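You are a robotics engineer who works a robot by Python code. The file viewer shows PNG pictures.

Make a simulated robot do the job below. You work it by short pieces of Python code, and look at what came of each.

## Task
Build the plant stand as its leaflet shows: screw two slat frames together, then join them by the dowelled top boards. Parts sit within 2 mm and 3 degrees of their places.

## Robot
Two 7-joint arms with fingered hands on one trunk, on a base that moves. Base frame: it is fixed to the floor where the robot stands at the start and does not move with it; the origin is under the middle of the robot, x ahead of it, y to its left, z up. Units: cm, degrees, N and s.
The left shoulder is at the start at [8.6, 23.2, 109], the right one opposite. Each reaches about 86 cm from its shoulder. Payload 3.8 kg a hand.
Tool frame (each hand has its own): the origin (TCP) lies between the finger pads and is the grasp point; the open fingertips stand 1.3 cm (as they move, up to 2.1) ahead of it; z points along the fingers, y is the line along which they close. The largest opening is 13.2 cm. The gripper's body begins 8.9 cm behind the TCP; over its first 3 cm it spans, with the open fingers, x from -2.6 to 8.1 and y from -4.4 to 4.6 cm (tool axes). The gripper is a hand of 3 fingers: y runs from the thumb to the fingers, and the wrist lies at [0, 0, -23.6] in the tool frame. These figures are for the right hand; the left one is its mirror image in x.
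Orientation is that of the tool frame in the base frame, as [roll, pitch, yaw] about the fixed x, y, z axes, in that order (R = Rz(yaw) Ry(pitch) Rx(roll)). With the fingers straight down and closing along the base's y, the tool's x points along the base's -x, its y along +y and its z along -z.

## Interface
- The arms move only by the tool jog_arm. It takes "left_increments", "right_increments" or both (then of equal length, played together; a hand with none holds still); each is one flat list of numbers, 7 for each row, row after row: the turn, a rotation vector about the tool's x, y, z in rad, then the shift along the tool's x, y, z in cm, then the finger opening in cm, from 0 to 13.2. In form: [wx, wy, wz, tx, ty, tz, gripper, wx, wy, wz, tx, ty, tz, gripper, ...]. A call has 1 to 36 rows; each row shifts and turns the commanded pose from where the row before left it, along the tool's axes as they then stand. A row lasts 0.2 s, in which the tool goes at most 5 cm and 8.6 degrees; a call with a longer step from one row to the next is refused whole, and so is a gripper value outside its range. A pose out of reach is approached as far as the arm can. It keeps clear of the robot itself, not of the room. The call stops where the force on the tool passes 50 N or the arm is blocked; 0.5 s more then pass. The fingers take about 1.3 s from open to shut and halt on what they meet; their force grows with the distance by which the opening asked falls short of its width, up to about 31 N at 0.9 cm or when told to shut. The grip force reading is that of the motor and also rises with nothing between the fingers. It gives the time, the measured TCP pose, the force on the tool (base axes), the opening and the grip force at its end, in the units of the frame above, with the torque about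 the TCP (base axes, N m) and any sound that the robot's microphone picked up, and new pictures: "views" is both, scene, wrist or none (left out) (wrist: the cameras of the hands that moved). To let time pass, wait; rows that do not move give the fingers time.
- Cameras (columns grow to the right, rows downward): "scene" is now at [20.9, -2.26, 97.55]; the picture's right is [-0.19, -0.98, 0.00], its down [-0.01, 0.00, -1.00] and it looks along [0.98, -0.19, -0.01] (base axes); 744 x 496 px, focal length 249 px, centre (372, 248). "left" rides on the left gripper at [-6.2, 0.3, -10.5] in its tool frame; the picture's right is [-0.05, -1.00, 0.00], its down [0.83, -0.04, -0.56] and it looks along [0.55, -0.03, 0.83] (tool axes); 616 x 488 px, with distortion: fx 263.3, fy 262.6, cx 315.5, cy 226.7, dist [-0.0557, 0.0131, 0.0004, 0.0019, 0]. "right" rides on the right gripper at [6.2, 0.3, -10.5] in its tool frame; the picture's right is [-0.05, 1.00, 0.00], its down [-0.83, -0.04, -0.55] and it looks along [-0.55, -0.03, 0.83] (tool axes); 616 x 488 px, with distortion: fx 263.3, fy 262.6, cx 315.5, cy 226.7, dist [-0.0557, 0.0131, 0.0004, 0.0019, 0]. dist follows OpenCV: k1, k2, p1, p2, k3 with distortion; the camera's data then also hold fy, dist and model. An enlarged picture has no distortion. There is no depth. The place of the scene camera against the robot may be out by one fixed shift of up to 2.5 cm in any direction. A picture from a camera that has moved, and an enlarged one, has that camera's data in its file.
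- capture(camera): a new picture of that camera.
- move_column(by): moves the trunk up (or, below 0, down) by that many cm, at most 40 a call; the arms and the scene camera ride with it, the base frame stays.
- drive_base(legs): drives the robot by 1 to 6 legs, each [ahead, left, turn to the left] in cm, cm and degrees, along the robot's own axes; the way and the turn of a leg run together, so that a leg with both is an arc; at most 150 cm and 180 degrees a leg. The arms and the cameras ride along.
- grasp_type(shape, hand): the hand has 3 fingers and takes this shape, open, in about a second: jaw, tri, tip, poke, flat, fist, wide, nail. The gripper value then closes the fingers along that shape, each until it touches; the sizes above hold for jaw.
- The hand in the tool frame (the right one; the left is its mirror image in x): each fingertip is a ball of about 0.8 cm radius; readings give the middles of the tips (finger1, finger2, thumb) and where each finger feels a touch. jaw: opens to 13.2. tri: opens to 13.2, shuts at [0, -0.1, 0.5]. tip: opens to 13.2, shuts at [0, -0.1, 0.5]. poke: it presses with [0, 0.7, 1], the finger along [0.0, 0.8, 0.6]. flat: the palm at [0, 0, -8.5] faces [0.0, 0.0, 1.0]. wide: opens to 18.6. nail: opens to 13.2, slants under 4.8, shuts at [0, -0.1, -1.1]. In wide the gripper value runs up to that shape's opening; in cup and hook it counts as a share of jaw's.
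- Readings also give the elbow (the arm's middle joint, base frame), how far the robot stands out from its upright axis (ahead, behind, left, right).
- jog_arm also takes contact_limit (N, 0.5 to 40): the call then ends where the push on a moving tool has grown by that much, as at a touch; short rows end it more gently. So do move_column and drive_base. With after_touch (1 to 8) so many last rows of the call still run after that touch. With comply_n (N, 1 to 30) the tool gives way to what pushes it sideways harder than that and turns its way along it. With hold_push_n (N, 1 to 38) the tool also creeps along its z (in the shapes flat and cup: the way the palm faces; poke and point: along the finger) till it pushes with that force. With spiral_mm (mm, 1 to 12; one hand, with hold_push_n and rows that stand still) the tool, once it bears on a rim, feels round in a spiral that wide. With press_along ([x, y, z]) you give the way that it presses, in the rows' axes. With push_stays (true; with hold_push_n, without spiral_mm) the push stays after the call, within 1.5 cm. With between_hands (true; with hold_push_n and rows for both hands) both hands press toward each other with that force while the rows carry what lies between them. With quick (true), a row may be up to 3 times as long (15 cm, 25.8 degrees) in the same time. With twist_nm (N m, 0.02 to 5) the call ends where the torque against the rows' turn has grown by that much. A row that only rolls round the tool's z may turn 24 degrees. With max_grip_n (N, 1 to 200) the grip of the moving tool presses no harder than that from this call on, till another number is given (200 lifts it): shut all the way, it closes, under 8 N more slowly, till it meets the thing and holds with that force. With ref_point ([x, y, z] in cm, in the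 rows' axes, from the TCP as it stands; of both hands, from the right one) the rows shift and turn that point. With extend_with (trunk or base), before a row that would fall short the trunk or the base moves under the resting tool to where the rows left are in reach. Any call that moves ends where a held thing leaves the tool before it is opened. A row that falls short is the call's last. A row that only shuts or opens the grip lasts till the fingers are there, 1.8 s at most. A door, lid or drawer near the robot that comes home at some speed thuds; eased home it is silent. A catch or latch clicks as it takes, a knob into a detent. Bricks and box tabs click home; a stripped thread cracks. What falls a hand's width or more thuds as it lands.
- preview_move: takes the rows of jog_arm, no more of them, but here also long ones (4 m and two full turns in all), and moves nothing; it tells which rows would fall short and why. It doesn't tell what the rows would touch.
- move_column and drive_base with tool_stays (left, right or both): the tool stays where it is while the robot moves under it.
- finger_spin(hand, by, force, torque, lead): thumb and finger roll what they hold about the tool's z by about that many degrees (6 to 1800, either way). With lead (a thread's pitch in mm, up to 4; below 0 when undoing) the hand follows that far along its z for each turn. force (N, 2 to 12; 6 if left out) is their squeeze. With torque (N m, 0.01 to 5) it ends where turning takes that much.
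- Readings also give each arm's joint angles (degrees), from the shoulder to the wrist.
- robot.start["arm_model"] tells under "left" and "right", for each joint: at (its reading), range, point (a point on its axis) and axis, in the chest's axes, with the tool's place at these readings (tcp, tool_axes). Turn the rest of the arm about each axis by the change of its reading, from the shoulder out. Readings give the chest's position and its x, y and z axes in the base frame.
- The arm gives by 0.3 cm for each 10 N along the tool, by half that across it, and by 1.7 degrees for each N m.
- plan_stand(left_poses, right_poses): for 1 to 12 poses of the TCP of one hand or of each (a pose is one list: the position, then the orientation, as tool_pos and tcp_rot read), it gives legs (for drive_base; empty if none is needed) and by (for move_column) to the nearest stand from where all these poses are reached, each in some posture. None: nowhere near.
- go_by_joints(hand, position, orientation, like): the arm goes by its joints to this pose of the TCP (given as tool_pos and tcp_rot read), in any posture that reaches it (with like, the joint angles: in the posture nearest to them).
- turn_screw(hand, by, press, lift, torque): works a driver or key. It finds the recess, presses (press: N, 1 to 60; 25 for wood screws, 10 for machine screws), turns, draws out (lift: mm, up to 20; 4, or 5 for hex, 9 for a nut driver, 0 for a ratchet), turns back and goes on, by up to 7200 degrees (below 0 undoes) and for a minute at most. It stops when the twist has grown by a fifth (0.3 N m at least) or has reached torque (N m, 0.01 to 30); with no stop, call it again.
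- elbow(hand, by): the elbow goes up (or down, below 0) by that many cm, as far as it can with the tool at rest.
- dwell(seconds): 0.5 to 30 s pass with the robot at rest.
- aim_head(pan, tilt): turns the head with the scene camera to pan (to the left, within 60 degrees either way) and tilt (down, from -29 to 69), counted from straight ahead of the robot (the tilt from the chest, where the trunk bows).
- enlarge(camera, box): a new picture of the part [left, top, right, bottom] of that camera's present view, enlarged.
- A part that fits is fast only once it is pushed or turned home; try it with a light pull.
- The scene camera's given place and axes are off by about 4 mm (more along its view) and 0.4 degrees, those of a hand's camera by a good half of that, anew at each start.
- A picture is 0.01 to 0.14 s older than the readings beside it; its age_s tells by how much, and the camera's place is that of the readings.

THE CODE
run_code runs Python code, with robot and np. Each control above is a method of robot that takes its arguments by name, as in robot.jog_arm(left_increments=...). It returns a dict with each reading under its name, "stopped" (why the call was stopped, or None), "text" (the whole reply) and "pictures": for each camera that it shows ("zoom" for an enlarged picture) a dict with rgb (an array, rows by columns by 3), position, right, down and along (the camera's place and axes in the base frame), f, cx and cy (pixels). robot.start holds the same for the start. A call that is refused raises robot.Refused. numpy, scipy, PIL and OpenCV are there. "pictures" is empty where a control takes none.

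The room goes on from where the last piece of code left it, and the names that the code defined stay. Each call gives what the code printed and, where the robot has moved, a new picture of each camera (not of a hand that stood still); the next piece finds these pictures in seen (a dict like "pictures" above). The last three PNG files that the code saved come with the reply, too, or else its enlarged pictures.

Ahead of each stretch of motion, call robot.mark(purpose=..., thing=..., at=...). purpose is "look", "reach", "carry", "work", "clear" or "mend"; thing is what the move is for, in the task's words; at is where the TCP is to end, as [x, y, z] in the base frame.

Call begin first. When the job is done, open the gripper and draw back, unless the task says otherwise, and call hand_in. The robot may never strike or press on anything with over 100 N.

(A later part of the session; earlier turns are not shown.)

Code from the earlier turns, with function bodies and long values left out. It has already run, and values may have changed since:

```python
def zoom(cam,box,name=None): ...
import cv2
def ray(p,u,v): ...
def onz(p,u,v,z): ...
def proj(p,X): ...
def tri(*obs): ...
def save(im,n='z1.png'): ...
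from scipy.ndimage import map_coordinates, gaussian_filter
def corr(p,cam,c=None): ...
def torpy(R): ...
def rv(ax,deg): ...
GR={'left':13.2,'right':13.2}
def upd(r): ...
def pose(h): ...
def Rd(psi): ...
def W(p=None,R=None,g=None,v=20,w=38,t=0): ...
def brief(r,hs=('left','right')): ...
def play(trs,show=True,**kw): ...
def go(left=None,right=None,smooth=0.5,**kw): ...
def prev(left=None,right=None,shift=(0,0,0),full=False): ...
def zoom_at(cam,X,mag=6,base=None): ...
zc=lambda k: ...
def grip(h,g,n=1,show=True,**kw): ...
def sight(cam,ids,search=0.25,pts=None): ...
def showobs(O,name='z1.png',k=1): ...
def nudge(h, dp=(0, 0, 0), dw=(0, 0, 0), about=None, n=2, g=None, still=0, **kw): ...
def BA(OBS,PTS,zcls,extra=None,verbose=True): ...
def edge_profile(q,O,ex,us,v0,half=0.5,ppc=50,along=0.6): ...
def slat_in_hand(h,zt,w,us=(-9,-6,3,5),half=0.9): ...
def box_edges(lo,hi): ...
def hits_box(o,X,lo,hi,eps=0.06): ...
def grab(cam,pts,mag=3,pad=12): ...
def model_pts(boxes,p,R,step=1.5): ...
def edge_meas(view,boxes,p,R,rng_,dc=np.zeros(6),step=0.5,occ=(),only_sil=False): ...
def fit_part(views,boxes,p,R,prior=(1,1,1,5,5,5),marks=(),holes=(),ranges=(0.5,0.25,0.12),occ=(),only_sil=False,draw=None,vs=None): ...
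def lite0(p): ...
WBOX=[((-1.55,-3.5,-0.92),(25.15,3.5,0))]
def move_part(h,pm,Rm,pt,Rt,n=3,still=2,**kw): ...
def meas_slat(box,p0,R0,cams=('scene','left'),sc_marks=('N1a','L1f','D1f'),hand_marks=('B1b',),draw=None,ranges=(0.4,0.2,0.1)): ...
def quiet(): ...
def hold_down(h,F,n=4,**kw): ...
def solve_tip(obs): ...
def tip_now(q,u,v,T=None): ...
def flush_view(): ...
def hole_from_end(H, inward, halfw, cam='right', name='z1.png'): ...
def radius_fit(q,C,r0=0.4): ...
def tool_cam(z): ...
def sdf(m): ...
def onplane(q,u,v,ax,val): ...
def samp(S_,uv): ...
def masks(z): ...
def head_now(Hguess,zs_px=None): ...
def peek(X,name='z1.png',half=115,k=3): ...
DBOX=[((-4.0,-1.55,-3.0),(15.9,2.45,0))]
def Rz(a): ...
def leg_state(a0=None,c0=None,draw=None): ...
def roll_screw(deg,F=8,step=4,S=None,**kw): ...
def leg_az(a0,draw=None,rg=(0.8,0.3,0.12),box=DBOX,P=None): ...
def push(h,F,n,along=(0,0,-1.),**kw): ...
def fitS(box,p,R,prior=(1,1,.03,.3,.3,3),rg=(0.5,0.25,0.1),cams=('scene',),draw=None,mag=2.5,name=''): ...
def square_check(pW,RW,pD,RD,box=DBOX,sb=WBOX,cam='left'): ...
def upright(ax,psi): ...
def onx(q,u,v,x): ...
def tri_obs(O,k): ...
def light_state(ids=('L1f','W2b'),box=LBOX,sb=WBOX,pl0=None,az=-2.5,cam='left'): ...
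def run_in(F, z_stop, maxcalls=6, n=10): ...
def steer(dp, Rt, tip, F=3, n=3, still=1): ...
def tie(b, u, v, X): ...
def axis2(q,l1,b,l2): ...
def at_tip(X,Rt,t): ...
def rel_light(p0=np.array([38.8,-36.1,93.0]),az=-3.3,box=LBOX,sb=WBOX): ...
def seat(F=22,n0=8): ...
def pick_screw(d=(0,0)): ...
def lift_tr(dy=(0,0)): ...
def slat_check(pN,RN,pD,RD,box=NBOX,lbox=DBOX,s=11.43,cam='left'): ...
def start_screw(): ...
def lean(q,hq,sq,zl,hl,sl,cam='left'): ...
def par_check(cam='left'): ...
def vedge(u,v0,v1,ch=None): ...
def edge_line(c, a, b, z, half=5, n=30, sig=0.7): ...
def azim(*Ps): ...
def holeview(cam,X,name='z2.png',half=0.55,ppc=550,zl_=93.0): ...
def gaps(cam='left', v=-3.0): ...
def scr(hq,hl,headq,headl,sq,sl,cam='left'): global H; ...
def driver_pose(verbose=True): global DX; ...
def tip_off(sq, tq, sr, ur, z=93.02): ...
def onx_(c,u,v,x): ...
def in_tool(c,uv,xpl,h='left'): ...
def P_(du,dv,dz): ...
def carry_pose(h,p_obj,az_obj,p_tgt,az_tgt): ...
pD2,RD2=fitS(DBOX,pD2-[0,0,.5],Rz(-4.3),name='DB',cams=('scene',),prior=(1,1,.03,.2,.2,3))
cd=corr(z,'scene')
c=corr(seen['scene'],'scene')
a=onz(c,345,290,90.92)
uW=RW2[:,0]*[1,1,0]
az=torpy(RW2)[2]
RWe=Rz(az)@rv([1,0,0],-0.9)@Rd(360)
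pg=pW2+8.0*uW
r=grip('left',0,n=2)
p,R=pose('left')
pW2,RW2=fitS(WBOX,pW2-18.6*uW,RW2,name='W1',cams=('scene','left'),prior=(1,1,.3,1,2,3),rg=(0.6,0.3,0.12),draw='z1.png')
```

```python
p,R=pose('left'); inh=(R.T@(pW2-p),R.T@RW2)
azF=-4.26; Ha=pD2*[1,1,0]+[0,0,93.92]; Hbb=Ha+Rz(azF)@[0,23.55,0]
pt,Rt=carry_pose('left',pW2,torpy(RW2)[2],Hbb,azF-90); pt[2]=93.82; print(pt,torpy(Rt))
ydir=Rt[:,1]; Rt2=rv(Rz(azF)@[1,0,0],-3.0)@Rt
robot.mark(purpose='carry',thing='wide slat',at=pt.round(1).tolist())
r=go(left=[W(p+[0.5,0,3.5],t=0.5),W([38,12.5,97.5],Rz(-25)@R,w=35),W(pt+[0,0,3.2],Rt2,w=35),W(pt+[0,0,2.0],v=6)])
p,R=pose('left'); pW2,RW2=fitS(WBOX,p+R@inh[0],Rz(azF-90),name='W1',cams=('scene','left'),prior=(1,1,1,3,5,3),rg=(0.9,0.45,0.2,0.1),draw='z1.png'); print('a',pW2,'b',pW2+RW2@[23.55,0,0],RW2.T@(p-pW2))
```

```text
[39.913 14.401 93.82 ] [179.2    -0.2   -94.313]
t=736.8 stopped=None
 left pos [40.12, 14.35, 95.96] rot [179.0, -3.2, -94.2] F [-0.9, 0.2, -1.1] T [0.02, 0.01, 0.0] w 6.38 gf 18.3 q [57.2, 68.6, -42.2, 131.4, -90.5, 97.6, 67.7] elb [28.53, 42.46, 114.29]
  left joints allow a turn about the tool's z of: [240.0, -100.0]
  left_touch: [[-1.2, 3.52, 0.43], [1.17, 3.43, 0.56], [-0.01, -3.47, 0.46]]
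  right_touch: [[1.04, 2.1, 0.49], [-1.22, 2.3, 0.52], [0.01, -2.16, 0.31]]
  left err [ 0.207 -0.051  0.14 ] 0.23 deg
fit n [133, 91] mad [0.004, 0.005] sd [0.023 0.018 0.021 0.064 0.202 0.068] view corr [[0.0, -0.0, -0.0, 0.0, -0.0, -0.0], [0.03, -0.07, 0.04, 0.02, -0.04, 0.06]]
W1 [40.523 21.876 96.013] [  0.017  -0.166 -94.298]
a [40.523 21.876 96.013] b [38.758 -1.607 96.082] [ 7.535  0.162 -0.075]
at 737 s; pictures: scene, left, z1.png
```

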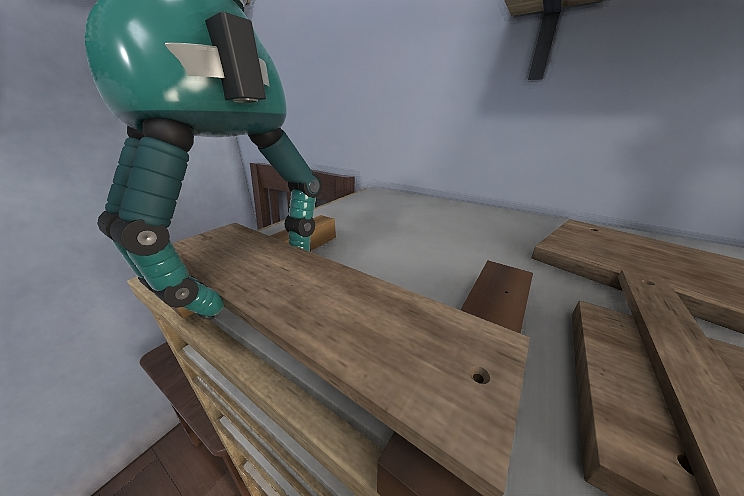

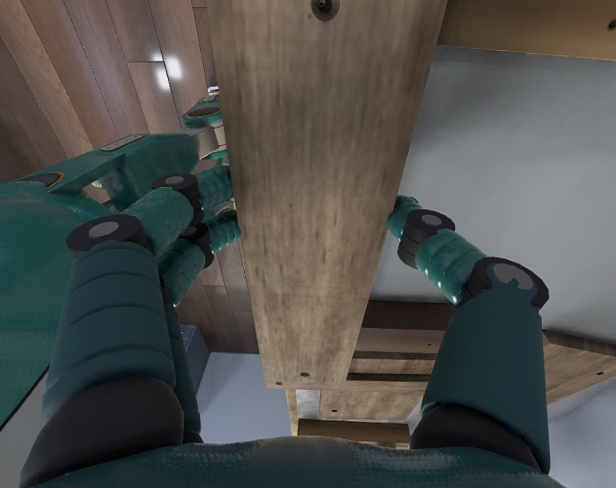

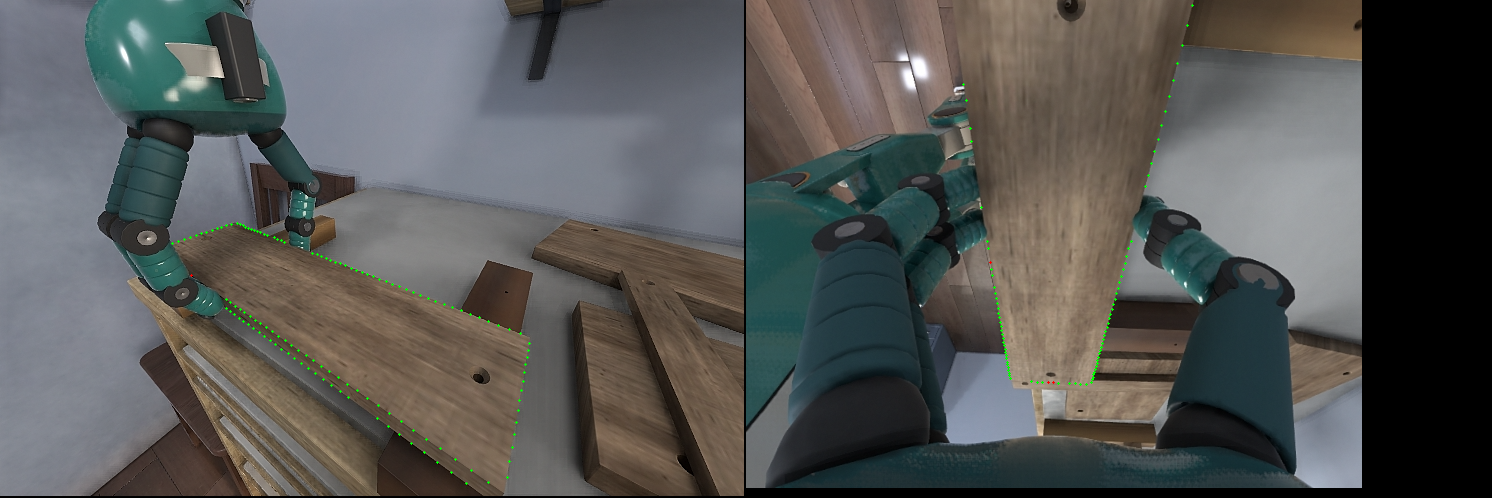

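```python
PD=onz(cd,372.5,250,93.0); print('pilot',PD,pD2)
r=nudge('left',(0.06,0.03,-1.95),n=4,still=1)
p,R=pose('left'); pW2,RW2=fitS(WBOX,pW2+[0.06,0.03,-1.95],RW2,name='W1',cams=('scene','left'),prior=(1,1,1,3,5,3),rg=(0.4,0.2,0.1)); Hb_=pW2+RW2@[23.55,0,0]; print('a',pW2,'b',Hb_)
Hh=holeview('scene',Hb_,'z1.png')
zl=zoom('left',[270,0,373,81],'z2.png')
```

```text
pilot [38.8   -1.582 93.   ] [38.821 -1.574 92.982]
t=738.0 stopped=None
 left pos [40.2, 14.44, 93.95] rot [179.1, -3.2, -94.1] F [-0.4, -0.1, -1.2] T [0.05, 0.0, -0.02] w 6.38 gf 17.8 q [54.9, 68.1, -43.6, 131.3, -93.8, 96.0, 67.0] elb [28.23, 42.76, 113.31]
  left joints allow a turn about the tool's z of: [240.0, -100.0]
  left_touch: [[-1.16, 3.51, 0.47], [1.25, 3.56, 0.48], [0.04, -3.36, 0.33]]
  right_touch: [[1.15, 2.11, 0.48], [-1.15, 2.34, 0.6], [-0.01, -2.04, 0.33]]
  left err [ 0.02  0.06 -0.06] 0.15 deg
fit n [128, 90] mad [0.01, 0.006] sd [0.023 0.018 0.024 0.075 0.226 0.07 ] view corr [[0.0, 0.0, 0.0, -0.0, 0.0, -0.0], [-0.03, -0.02, -0.04, 0.17, -0.03, -0.09]]
W1 [40.464 21.986 94.185] [ -0.646  -0.01  -94.146]
a [40.464 21.986 94.185] b [38.761 -1.503 94.189]
hole [38.717 -1.563 94.189] (picture: right = -y, up = +x, dots 1 mm)
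at 738 s; pictures: scene, left, z1.png, z2.png
```

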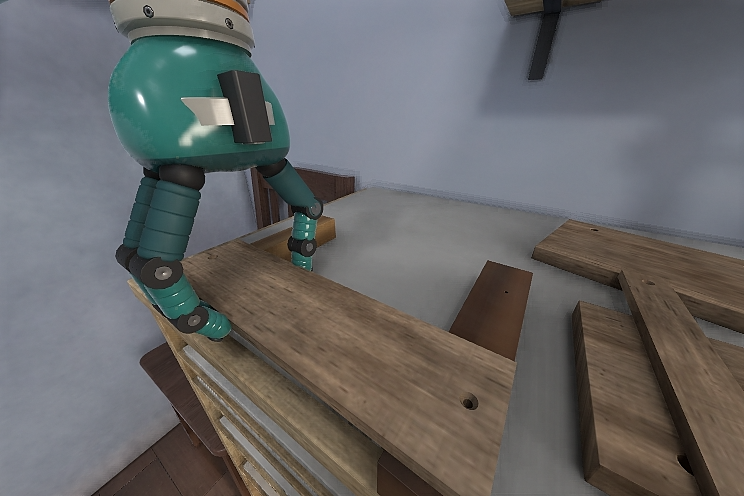

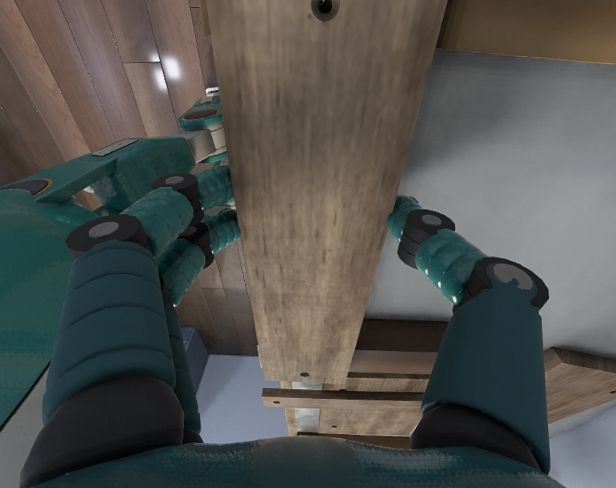

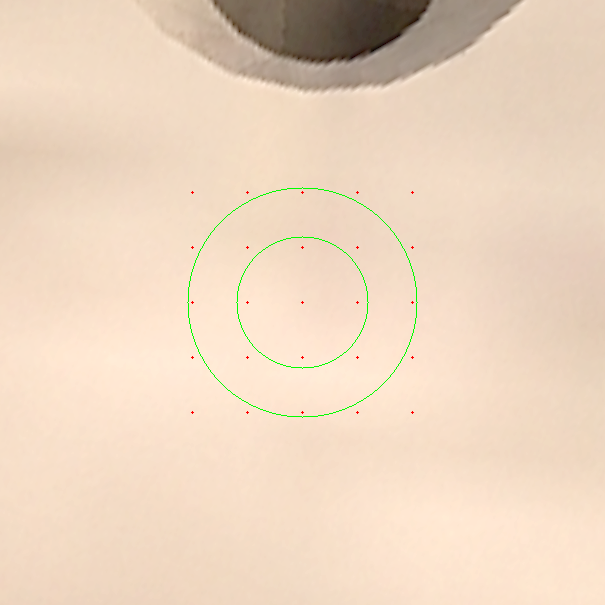

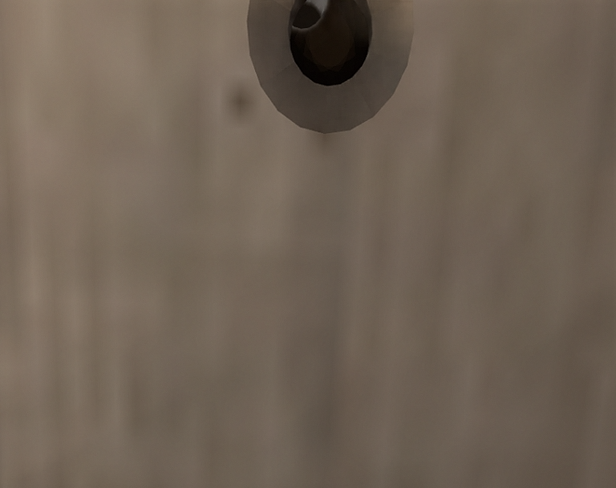

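```python
r=nudge('left',(0.02,-0.03,-0.2),n=1,still=1)
pW2,RW2=fitS(WBOX,pW2*[1,1,0]+[0,0,93.93],Rz(-94.2),name='W1',cams=('scene',),prior=(1,1,.1,.5,.3,3),rg=(0.3,0.15,0.08)); Hb_=pW2+RW2@[23.55,0,0]; print('a',pW2,'b',Hb_)
Hh=holeview('scene',Hb_*[1,1,0]+[0,0,93.92],None) if False else None
def ring(cam,X,r0=0.42,span=0.3):
    z=zoom_at(cam,X,mag=6); c=corr(z,cam); g=cv2.GaussianBlur(z['rgb'].astype(np.float32),(0,0),0.8); th=np.linspace(0,2*np.pi,72,endpoint=False); cs=np.c_[np.cos(th),np.sin(th),0*th]
    def samp(P): uv=proj(c,P); return np.array([map_coordinates(g[...,k],[uv[:,1],uv[:,0]],order=1,mode='nearest') for k in range(3)])
    X=np.array(X,float)
    for sp,st in((span,0.03),(0.04,0.008)):
        X0=X.copy(); best=-1
        for dx in np.arange(-sp,sp+1e-6,st):
            for dy in np.arange(-sp,sp+1e-6,st):
                Xc=X0+[dx,dy,0]; s=np.sqrt(np.abs(samp(Xc+(r0+.02)*cs)-samp(Xc+(r0-.02)*cs)).sum(0)).mean()
                if s>best: best,X=s,Xc
    im=z['rgb'].copy()
    for u,v in proj(c,X+r0*cs)[::3]: cv2.circle(im,(int(u),int(v)),1,(0,255,0),-1)
    return X,c,im
Hh,c,im=ring('scene',[Hb_[0],Hb_[1],93.92]); save(im,'z1.png'); print('hole',Hh,'pilot',PD,Hh-PD)
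pD2,RD2=fitS(DBOX,pD2,RD2,name='DB',cams=('scene',),prior=(1,1,.02,.1,.1,3),rg=(0.2,0.1))
```

```text
t=739.1 stopped=None
 left pos [40.26, 14.33, 93.76] rot [179.0, -3.2, -94.1] F [-0.8, 0.2, 2.8] T [0.03, 0.05, -0.02] w 6.39 gf 17.5 q [54.9, 67.8, -43.8, 131.1, -94.1, 96.0, 67.0] elb [28.21, 42.69, 113.06]
  left joints allow a turn about the tool's z of: [240.0, -100.0]
  left_touch: [[-1.2, 3.47, 0.49], [1.23, 3.55, 0.4], [0.04, -3.51, 0.43]]
  right_touch: [[1.12, 2.08, 0.44], [-1.19, 2.31, 0.53], [0.0, -2.16, 0.31]]
  left err [ 0.04 -0.08  0.01] 0.10 deg
fit n [131] mad [0.004] sd [0.024 0.019 0.022 0.083 0.211 0.079] view corr [[-0.0, -0.0, -0.0, 0.0, -0.0, 0.0]]
W1 [40.599 21.892 93.914] [ -0.033  -0.034 -94.293]
a [40.599 21.892 93.914] b [38.836 -1.592 93.928]
hole [38.828 -1.652 93.92 ] pilot [38.8   -1.582 93.   ] [ 0.028 -0.07   0.92 ]
fit n [64] mad [0.01] sd [0.029 0.019 0.018 0.099 0.074 0.072] view corr [[0.0, -0.0, -0.0, 0.0, 0.0, -0.0]]
DB [38.825 -1.565 92.974] [-0.027 -0.144 -4.297]
at 740 s; pictures: scene, z1.png
```

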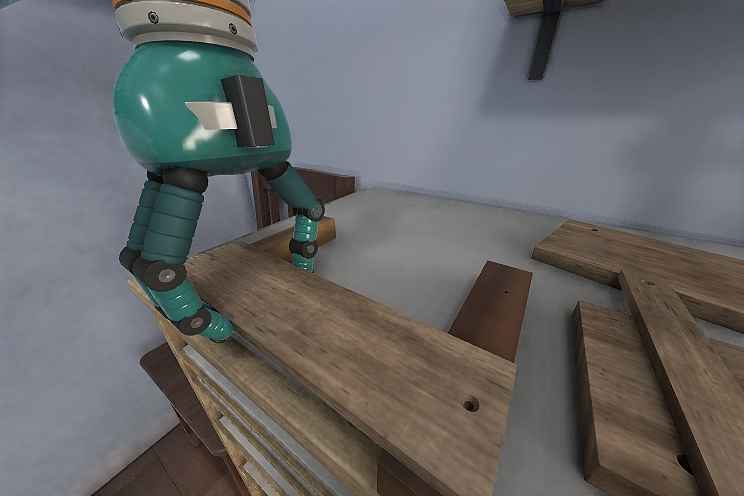

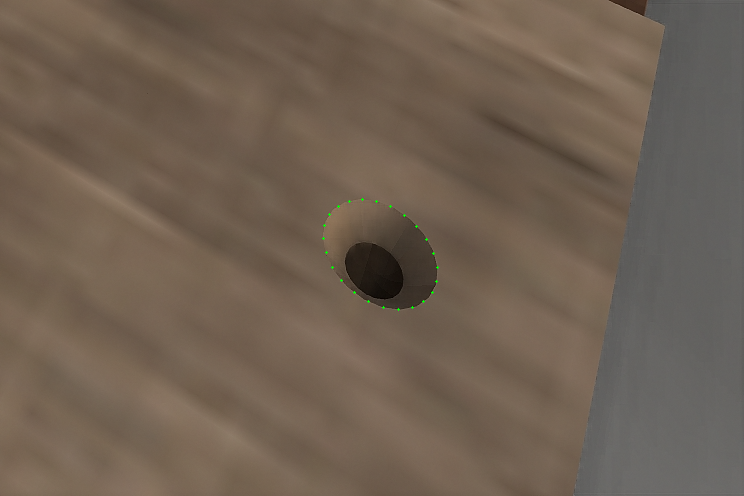

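```python
robot.mark(purpose='reach',thing='dark leg',at=[52.1,-2.1,92.2])
p,R=pose('left')
r=play({'left':[(p,R,0),(p+[-0.02,0.06,0.1],R,0),(p+[-0.02,0.06,0.1],R,7.0),(p+[-0.02,0.06,0.1],R,7.8),(p+[0,0.06,1.2],R,7.8)]},show=False,max_grip_n=200)
Hh,c,im=ring('scene',Hh); print('hole-pilot',Hh-PD)
pW2,RW2=fitS(WBOX,pW2,RW2,name='W1',cams=('scene',),prior=(1,1,.02,.1,.1,3),rg=(0.3,0.15,0.08))
pgD=pD2+RD2@[13.3,0.45,0]; pgD[2]=92.2; RGD=Rd(180-4.3); print(pgD)
tip,ax=driver_pose(); Ru=upright(ax,270); ptD=at_tip(Hh+[1.6,0,2.2+0.8],Ru,tip); print(ptD)
p,R=pose('left'); pr,Rr=pose('right')
wl=[W(p+[1,0,2.5],t=0.3),W([50,6,98],Rd(215),5.4,w=41),W(pgD+[0,0,3.3],RGD,w=41)]
wr=[W(pr,t=1.2),W(ptD+[0,-2,1.5],Ru),W(ptD,v=8)]
r_=prev(left=wl+[W(pgD)],right=wr+[W(ptD+[-1.6,0,-3.5])])
```

```text
hole-pilot [ 0.006 -0.01   0.92 ]
fit n [148] mad [0.004] sd [0.022 0.018 0.015 0.057 0.091 0.058] view corr [[0.0, -0.0, -0.0, 0.0, -0.0, 0.0]]
W1 [40.57  21.955 93.91 ] [ -0.031  -0.043 -94.273]
[52.122 -2.112 92.2  ]
driver shift [ 0.384  0.118 -2.064 -0.293 -2.555 -4.644] tip [-0.504 -0.091 13.563] axis deg [-2.368 -0.443] rms 0.83
[ 40.42   -1.534 110.492]
every row is in reach
left fingertips at the last pose, as now bent (base frame): [[53.5, 2.3, 91.6], [51.1, 2.4, 91.5], [51.6, -7.0, 91.7]]
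right fingertips at the last pose, as now bent (base frame): [[36.3, -2.8, 106.7], [36.0, -0.4, 106.5], [41.4, -1.6, 106.8]]
at 742 s; pictures: scene, left, 1889_zoom.png, 1890_zoom.png, 1891_zoom.png
```

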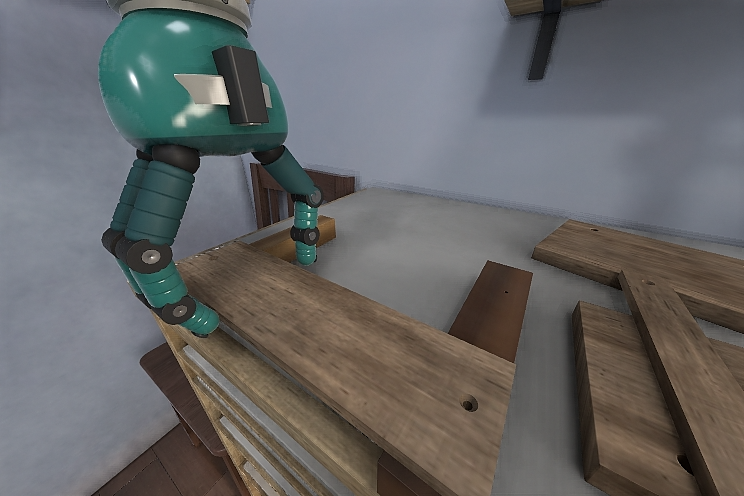

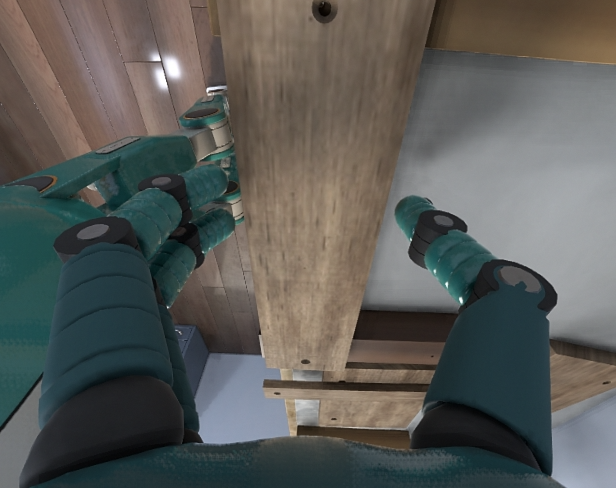

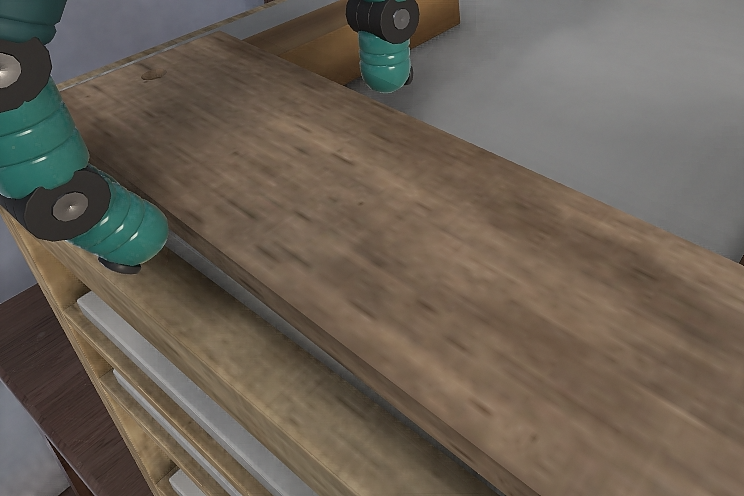

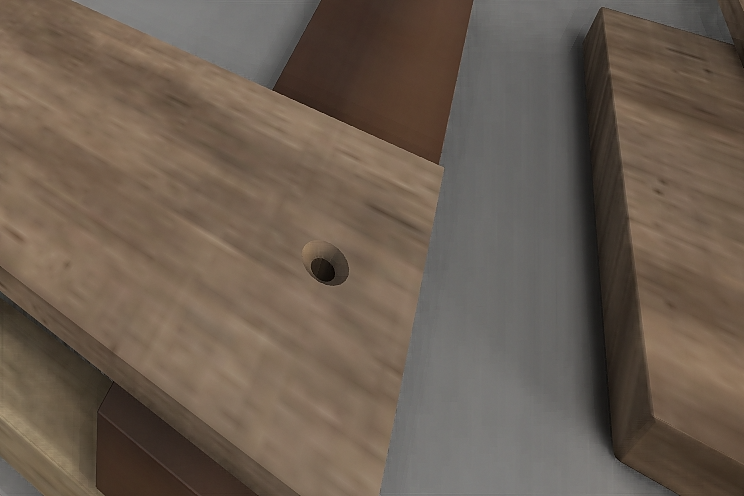

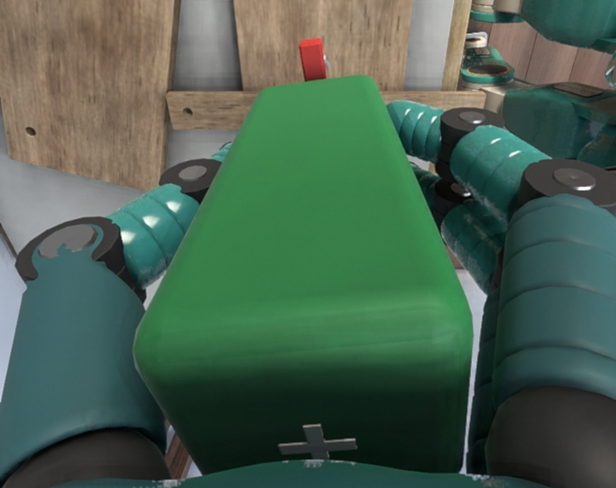

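```python
r=go(left=wl,right=wr)
pD2l,RD2l=fitS(DBOX,pD2,RD2,name='DB left',cams=('left',),prior=(1,1,.02,.1,.1,3),rg=(0.4,0.2,0.1),draw='z1.png')
p,R=pose('left'); print([ (RD2l.T@(p+R@np.array(t)-pD2l)).round(2) for t in r['left_fingertips']],[ (RD2.T@(p+R@np.array(t)-pD2)).round(2) for t in r['left_fingertips']])
Hr=holeview('right',Hh,'z2.png')
```

```text
t=745.7 stopped=None
 left pos [52.04, -2.14, 95.54] rot [-179.8, 0.1, 175.5] F [0.0, -0.6, 0.4] T [0.06, -0.04, 0.01] w 5.38 gf 0.0 q [82.3, 37.2, -63.0, 96.3, -96.6, 96.3, -20.7] elb [40.72, 25.89, 116.14]
 right pos [40.47, -1.43, 110.62] rot [-179.9, -2.5, -89.8] F [-0.8, 0.2, -3.6] T [-0.04, 0.0, 0.02] w 3.72 gf 30.8 q [115.0, 29.8, -71.3, 99.1, -68.4, 93.7, 95.0] elb [40.22, -30.3, 132.64]
  left joints allow a turn about the tool's z of: [150.0, -190.0]
  right joints allow a turn about the tool's z of: [130.0, -270.0]
  right_touch: [[1.04, 2.12, 0.41], [-1.14, 2.2, 0.65], [0.01, -2.14, 0.34]]
  left err [-0.082 -0.028  0.04 ] 0.30 deg
  right err [0.05  0.104 0.128] 0.60 deg
fit n [86] mad [0.004] sd [0.093 0.102 0.02  0.098 0.087 0.136] view corr [[-0.0, 0.04, -0.06, 0.0, -0.01, -0.01]]
DB left [39.178 -1.622 92.971] [-0.037 -0.115 -4.213]
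[array([14.05,  3.88,  2.02]), array([11.7 ,  3.94,  1.97]), array([12.87, -3.22,  2.19])] [array([14.4 ,  3.87,  2.01]), array([12.05,  3.93,  1.96]), array([13.23, -3.24,  2.18])]
hole [39.076 -1.584 93.92 ] (picture: right = -y, up = +x, dots 1 mm)
at 746 s; pictures: scene, right, left, z1.png, z2.png
```

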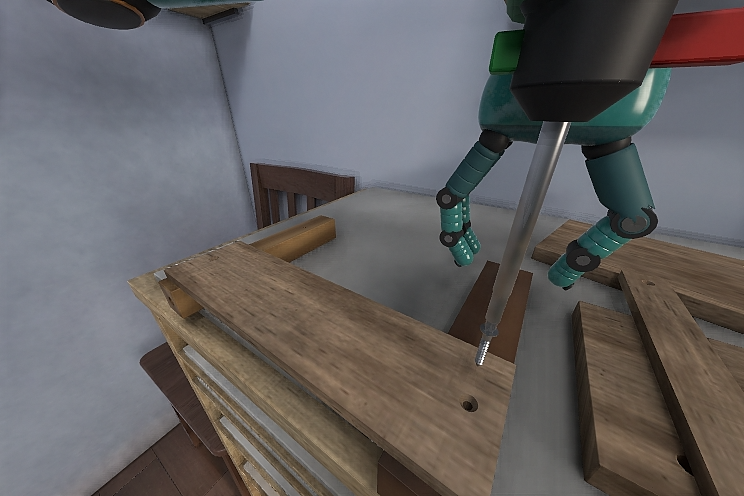

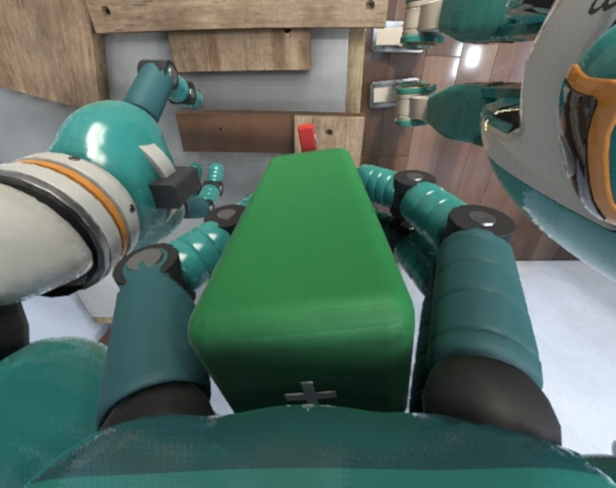

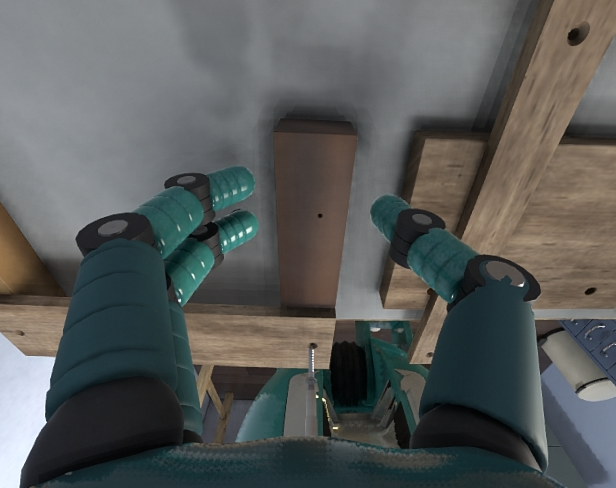

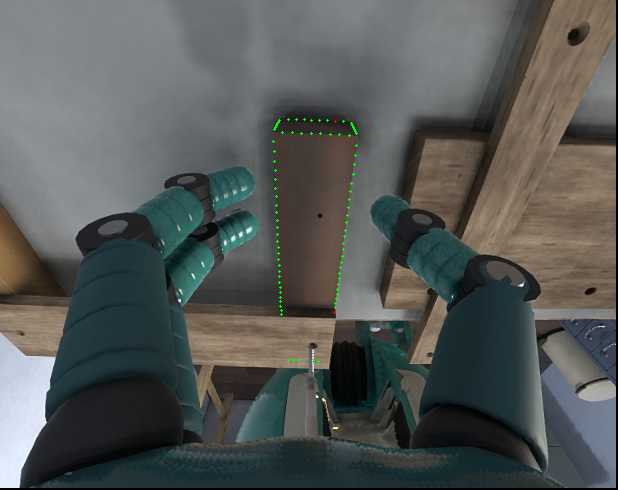

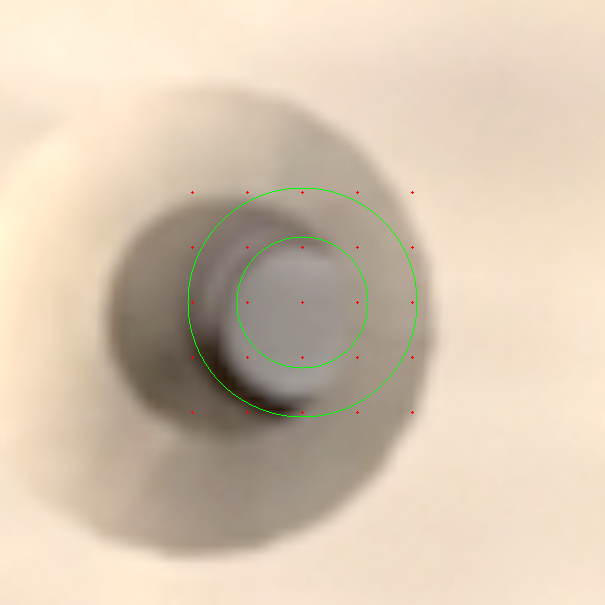

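```python
H=Hh.copy(); q=peek(H+[0.8,0,0.5],'z1.png',half=230,k=1.5) if False else None
def peek(X,name='z1.png',half=115,k=3,mag=6):
    z=zoom_at('scene',X,mag=mag); q=corr(z,'scene'); u,v=proj(q,X)[0]; u0=int(min(max(u-half,0),744-2*half)); v0=int(min(max(v-half,0),496-2*half))
    im=cv2.resize(z['rgb'][v0:v0+2*half,u0:u0+2*half],None,fx=k,fy=k,interpolation=cv2.INTER_CUBIC)
    q=dict(q); q['cx']=(q['cx']-u0+.5)*k-.5; q['cy']=(q['cy']-v0+.5)*k-.5; q['f']*=k; q['rgb']=im
    if name: save(im,name)
    return q
def peekc(cam,X,name,half=115,k=3,mag=6):
    z=zoom_at(cam,X,mag=mag); c=corr(z,cam); u,v=proj(c,X)[0]; h,w=z['rgb'].shape[:2]; u0=int(min(max(u-half,0),w-2*half)); v0=int(min(max(v-half,0),h-2*half))
    im=cv2.resize(z['rgb'][v0:v0+2*half,u0:u0+2*half],None,fx=k,fy=k,interpolation=cv2.INTER_CUBIC)
    z=dict(z); z['cx']=(z['cx']-u0+.5)*k-.5; z['cy']=(z['cy']-v0+.5)*k-.5; z['f']*=k; z['rgb']=im
    if 'fy' in z: z['fy']*=k
    if name: save(im,name)
    return z
q=peek(H+[0.8,0,0.8],'z1.png',half=240,k=1); zl=peekc('left',H+[0.8,0,0.8],'z2.png')
```

```text
at 746 s; pictures: z1.png, z2.png
```

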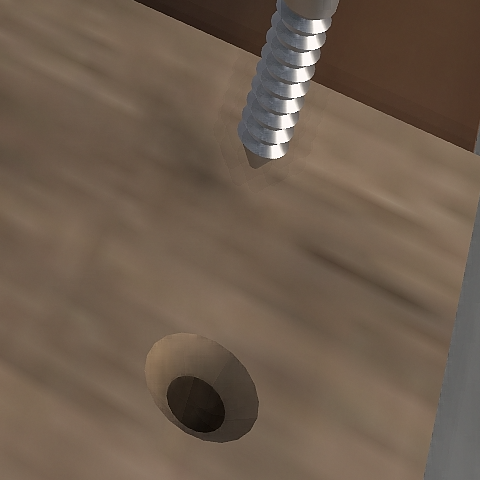

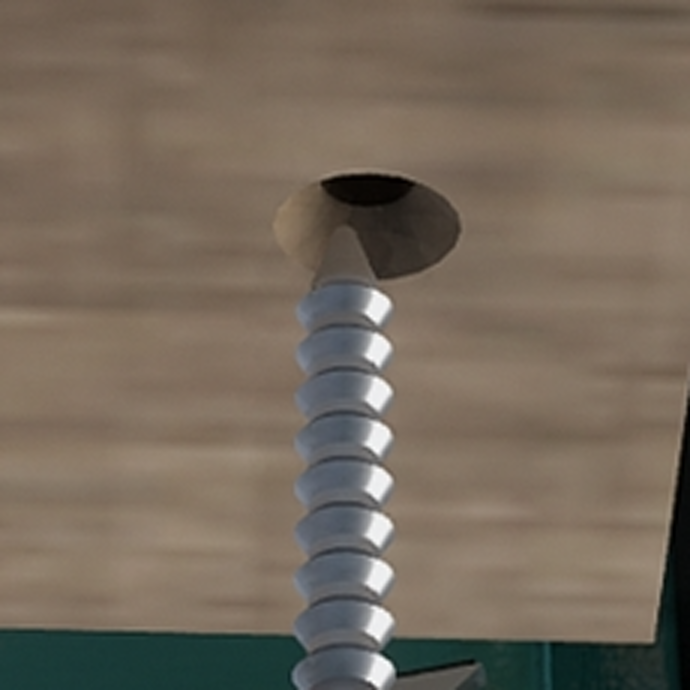

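```python
H=onz(q,202,387,93.92); b=tie(corr(zl,'left'),367,226,H)
P,e=tri((q,256,164),(b,345,231)); print('H',H,'P-H',P-H,e)
d=H+[-0.02,0,0.1]-P
robot.mark(purpose='carry',thing='screw',at=(pose('right')[0]+d-[0,0,1.25]).round(1).tolist())
p,R=pose('right'); pl,Rl=pose('left'); vD=RD2[:,1]
trr=[(p+np.array(x),R,0) for x in((0,0,0),(d[0]*.3,d[1]*.3,d[2]*.05),(d[0]*.7,d[1]*.7,d[2]*.25),(d[0]*.95,d[1]*.95,d[2]*.6),d,d)]
trl=[(pl+a*np.array([0,0,-3.3])+min(1,2*a)*0.05*vD,Rz(1.2*min(1,2*a))@Rl,g) for a,g in((0,5.4),(.2,5.4),(.5,5.3),(.8,5.1),(1,4.9),(1,4.9))]
r=play({'right':trr,'left':trl})
q=peek(H+[0,0,0.9],'z1.png',half=240,k=1.4); zl=peekc('left',H+[0,0,0.9],'z2.png',half=140,k=2.5)
```

```text
H [38.815 -1.598 93.92 ] P-H [1.464 0.031 0.925] [0.005, 0.005]
t=746.9 stopped=None
 right pos [38.81, -1.63, 109.67] rot [-179.9, -2.5, -89.8] F [0.3, 0.2, -4.2] T [0.0, -0.03, 0.04] w 3.72 gf 30.4 q [114.7, 29.7, -71.5, 102.5, -68.6, 92.3, 98.0] elb [40.61, -30.53, 132.51]
 left pos [52.11, -2.22, 92.08] rot [-179.8, 0.2, 176.5] F [-0.1, -0.5, -0.4] T [0.01, -0.01, -0.01] w 4.74 gf 0.0 q [79.8, 36.2, -65.0, 95.6, -99.4, 93.7, -20.1] elb [40.81, 25.58, 114.47]
  left joints allow a turn about the tool's z of: [150.0, -200.0]
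  right joints allow a turn about the tool's z of: [130.0, -270.0]
  right_touch: [[1.14, 2.16, 0.52], [-1.27, 2.17, 0.57], [-0.03, -2.11, 0.24]]
  right err [-0.176 -0.169 -0.125] 0.00 deg
  left err [ 0.066 -0.13  -0.16 ] 0.22 deg
at 747 s; pictures: scene, right, left, z1.png, z2.png
```

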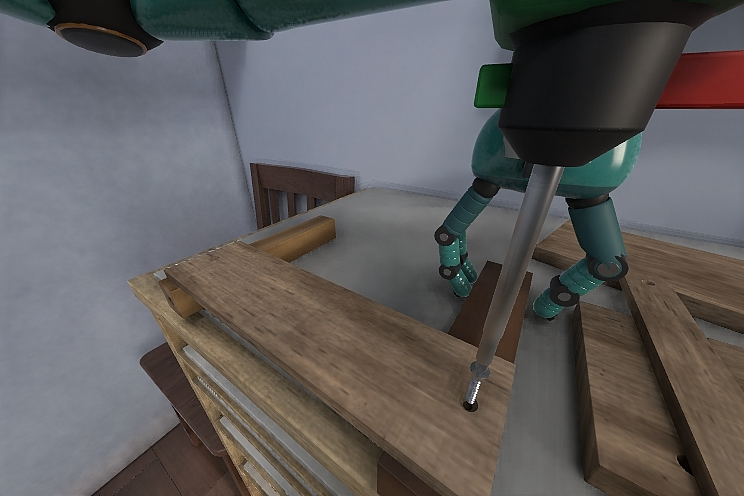

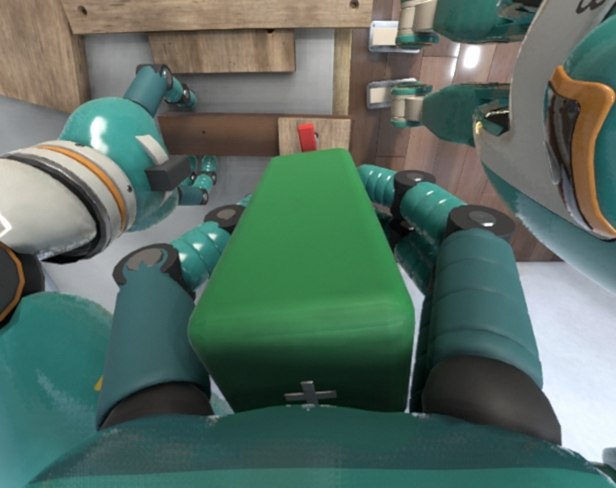

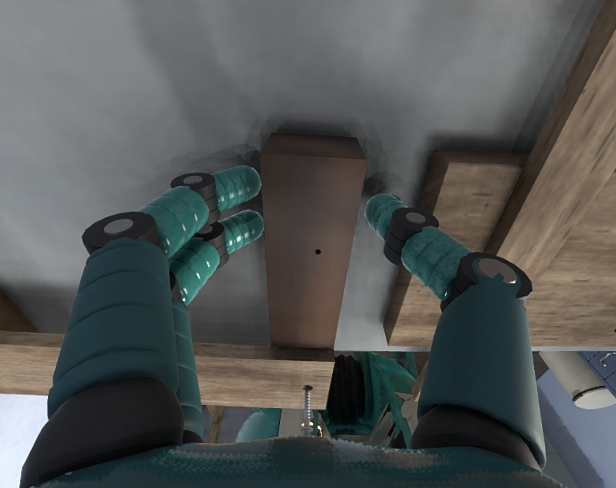

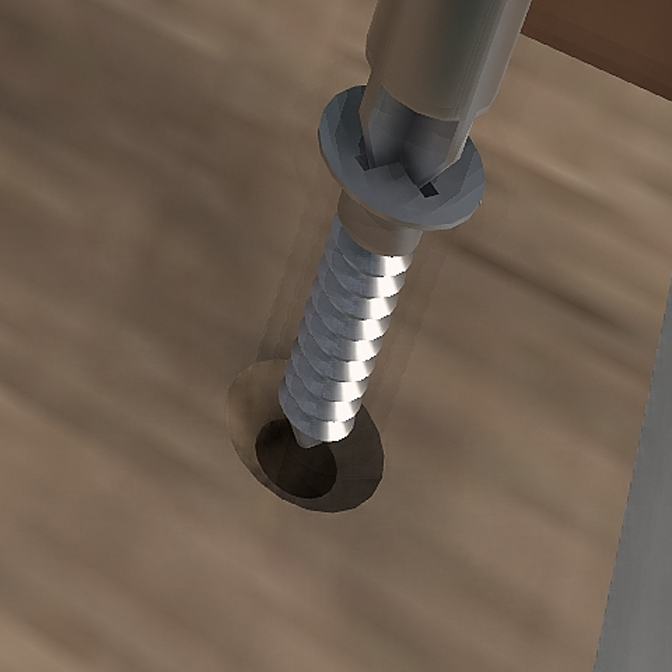

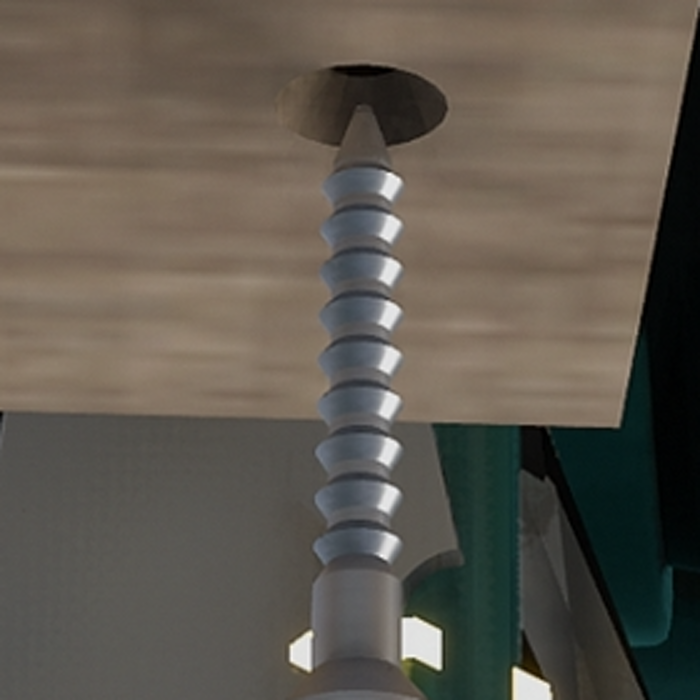

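```python
def head_from(q,uv,P,L=2.5):
    o,d=ray(q,*uv); w=o-P; b=w@d; s=np.sqrt(max(b*b-(w@w-L*L),0)); return o+d*(-b-s)
H=onz(q,305,436,93.92); b=tie(corr(zl,'left'),362,106,H)
P,e=tri((q,308,443),(b,364,107)); Hd=head_from(q,(401,157),P); print('H',H,'P-H',P-H,e,'axis',(Hd-P)/2.5)
```

```text
H [38.806 -1.596 93.92 ] P-H [-0.026 -0.016 -0.007] [0.007, 0.007] axis [-0.017 -0.008  1.   ]
at 747 s; pictures: none, as the robot has not moved
```

```python
p,R=pose('right')
r=play({'right':[(p+np.array(d),R,0) for d in((0,0,0),(0.02,0.02,-0.4),(0.03,0.02,-0.75),(0.03,0.02,-0.98),(0.03,0.02,-1.12),(0.03,0.02,-1.12))]})
q=peek(H+[0,0,0.7],'z1.png',half=200,k=1.7); zl=peekc('left',H+[0,0,0.7],'z2.png',half=115,k=3)
```

```text
t=748.1 stopped=None
 right pos [38.93, -1.64, 108.77] rot [-179.9, -2.4, -89.8] F [0.3, 0.6, -3.2] T [0.04, -0.02, -0.03] w 3.72 gf 31.2 q [113.8, 29.4, -72.3, 103.1, -69.7, 91.4, 98.3] elb [40.46, -30.58, 131.64]
  right joints allow a turn about the tool's z of: [130.0, -270.0]
  right_touch: [[1.09, 2.01, 0.53], [-1.24, 2.22, 0.52], [0.06, -2.08, 0.32]]
  right err [ 0.09 -0.03  0.22] 0.10 deg
at 748 s; pictures: scene, right, z1.png, z2.png
```

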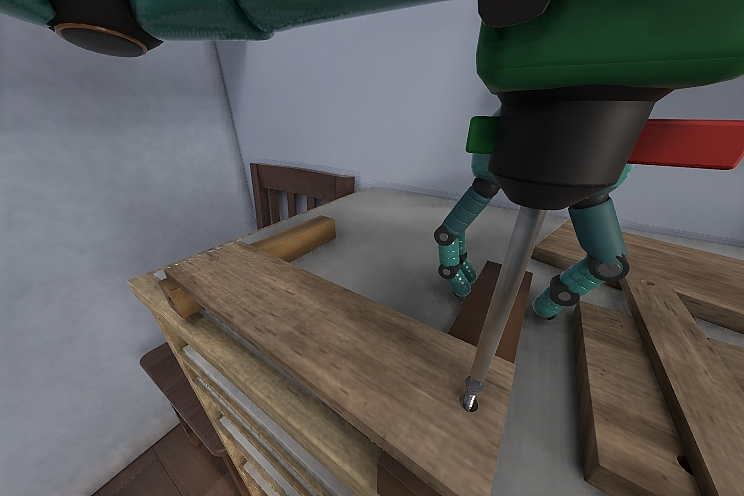

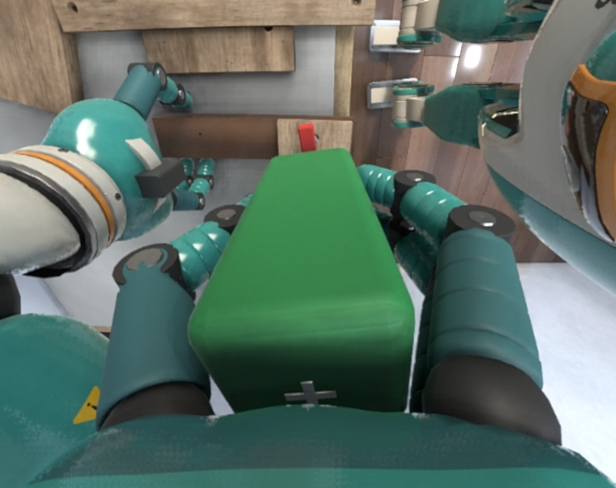

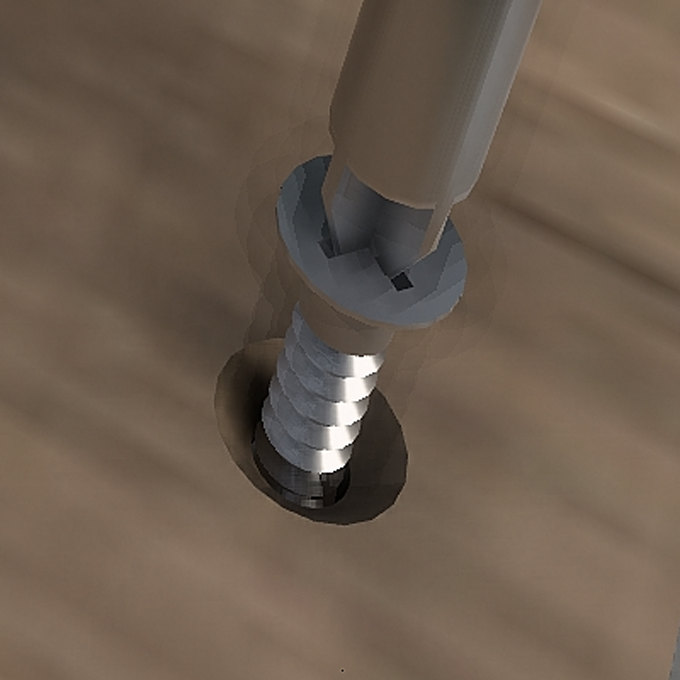

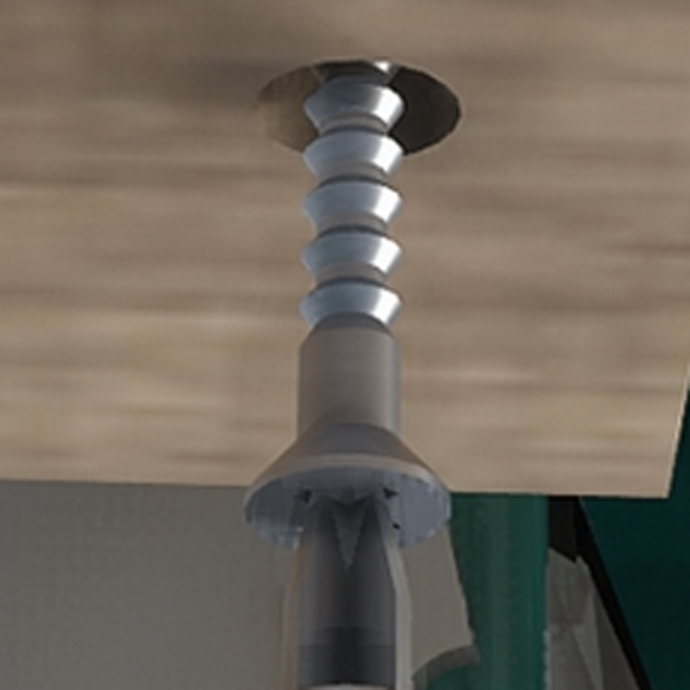

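```python
def headpos(hq,hl,headq,headl,cam='left'):
    global H
    H=onz(q,*hq,93.92); b=tie(corr(zl,cam),*hl,H); Hd,e=tri((q,*headq),(b,*headl)); print('H',H,'head-H',Hd-H,e); return Hd-H
headpos((311,431),(358,110),(371,241),(348,508))
```

```text
H [38.812 -1.592 93.92 ] head-H [-0.    -0.     1.401] [0.003, 0.003]
at 748 s; pictures: none, as the robot has not moved
```

```python
robot.mark(purpose='work',thing='screw',at=[38.9,-1.6,107.1])
r=hold_down('right',3,n=2)
r=grip('left',0,n=2,max_grip_n=200)
def sq_meas(pD,RD,pW,RW,lbox=DBOX,cams=('scene','right','left'),wrange=(1,22),lrange=(4.5,15.4),verbose=True):
    # edge directions of leg and wide slat, each camera on its own
    out={}
    for cam in cams:
        base=corr(robot.capture(camera=cam)['pictures'][cam],cam); res={}
        y0,y1=lbox[0][0][1],lbox[0][1][1]
        for k,(o,R_,off,rng,z) in dict(L0=(pD,RD,y0,lrange,93.0),L1=(pD,RD,y1,lrange,93.0),W0=(pW,RW,-3.5,wrange,93.92),W1=(pW,RW,3.5,wrange,93.92)).items():
            P=[]
            ss=np.arange(rng[0],rng[1]-0.5,3.0)
            for s0 in ss:
                s1=min(s0+3.0,rng[1]); A=o+R_@[s0,off,0]; B=o+R_@[s1,off,0]
                zz=zoom_at(cam,(A+B)/2,mag=4,base=robot.capture(camera=cam)['pictures'][cam])
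                if zz is None: continue
                c=corr(zz,cam); a,b=proj(c,np.array([A,B])); h,w=zz['rgb'].shape[:2]
                if min(a.min(),b.min())<8 or max(a[0],b[0])>w-8 or max(a[1],b[1])>h-8: continue
                nn=np.linalg.norm(proj(c,(A+B)/2+0.3*R_[:,1])[0]-proj(c,(A+B)/2)[0])
                Pp,az,sd=edge_line(c,a,b,z,half=max(min(nn,14),3),n=14)
                if sd<0.006 and abs((az-torpy(R_)[2]+90)%180-90)<2.5: P.append(Pp)
            if P:
                Pa=np.vstack(P); m=Pa.mean(0); u=np.linalg.svd((Pa-m)[:,:2])[2][0]; e=(Pa-m)[:,:2]@[-u[1],u[0]]; L=np.ptp(Pa[:,:2]@u)
                res[k]=(azim(Pa),round(L,1),round(e.std(),3),round(float((m-o)@R_[:,1]-off),2))
        out[cam]=res
        if verbose: print(cam,{k:tuple(map(float,v)) for k,v in res.items()})
    return out
o=sq_meas(pD2,RD2,pW2,RW2)
q=peek(H+[0,0,0.7],'z1.png',half=200,k=1.7); zl=peekc('left',H+[0,0,0.7],'z2.png',half=115,k=3); save(seen['left']['rgb'],'z3.png')
```

```text
t=748.7 stopped=None
 right pos [39.14, -1.45, 108.51] rot [-179.9, -2.4, -89.8] F [0.4, -0.1, -0.1] T [-0.01, 0.02, 0.01] w 3.70 gf 31.0 q [113.7, 29.4, -72.4, 103.1, -69.9, 91.3, 98.3] elb [40.76, -30.52, 131.51]
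  right joints allow a turn about the tool's z of: [130.0, -270.0]
  right_still pressing with: 3
  right_touch: [[1.19, 2.02, 0.39], [-1.21, 2.2, 0.64], [-0.03, -2.11, 0.31]]
t=750.1 stopped=None
 left pos [52.09, -2.2, 92.03] rot [-179.9, 0.2, 176.5] F [-0.1, 0.3, 0.3] T [0.02, -0.02, 0.0] w 3.60 gf 31.0 q [79.7, 36.2, -65.1, 95.6, -99.5, 93.7, -20.1] elb [40.81, 25.58, 114.47]
  left joints allow a turn about the tool's z of: [150.0, -200.0]
  left_touch: [[-1.05, 2.06, 0.38], [1.25, 2.07, 0.49], [0.02, -1.93, 0.31]]
  right_still pressing with: 3
  right_touch: [[1.06, 1.95, 0.42], [-1.21, 2.17, 0.58], [0.02, -2.11, 0.24]]
  tips [[-1.18, 2.63, 0.35], [1.23, 2.6, 0.54], [0.02, -2.57, 0.31]]
scene {'L0': (-4.38, 10.9, 0.005, -0.01), 'L1': (-4.34, 10.9, 0.002, -0.02), 'W0': (85.74, 21.0, 0.001, -0.01), 'W1': (85.77, 19.8, 0.002, -0.0)}
right {'L0': (-4.55, 6.0, 0.004, -0.06), 'L1': (-4.41, 5.1, 0.004, -0.09)}
left {'L0': (-4.32, 10.9, 0.002, -0.0), 'L1': (-4.23, 9.0, 0.001, -0.05), 'W0': (85.67, 3.0, 0.004, 0.51), 'W1': (85.67, 3.0, 0.003, 0.29)}
at 750 s; pictures: scene, left, z1.png, z2.png, z3.png
```

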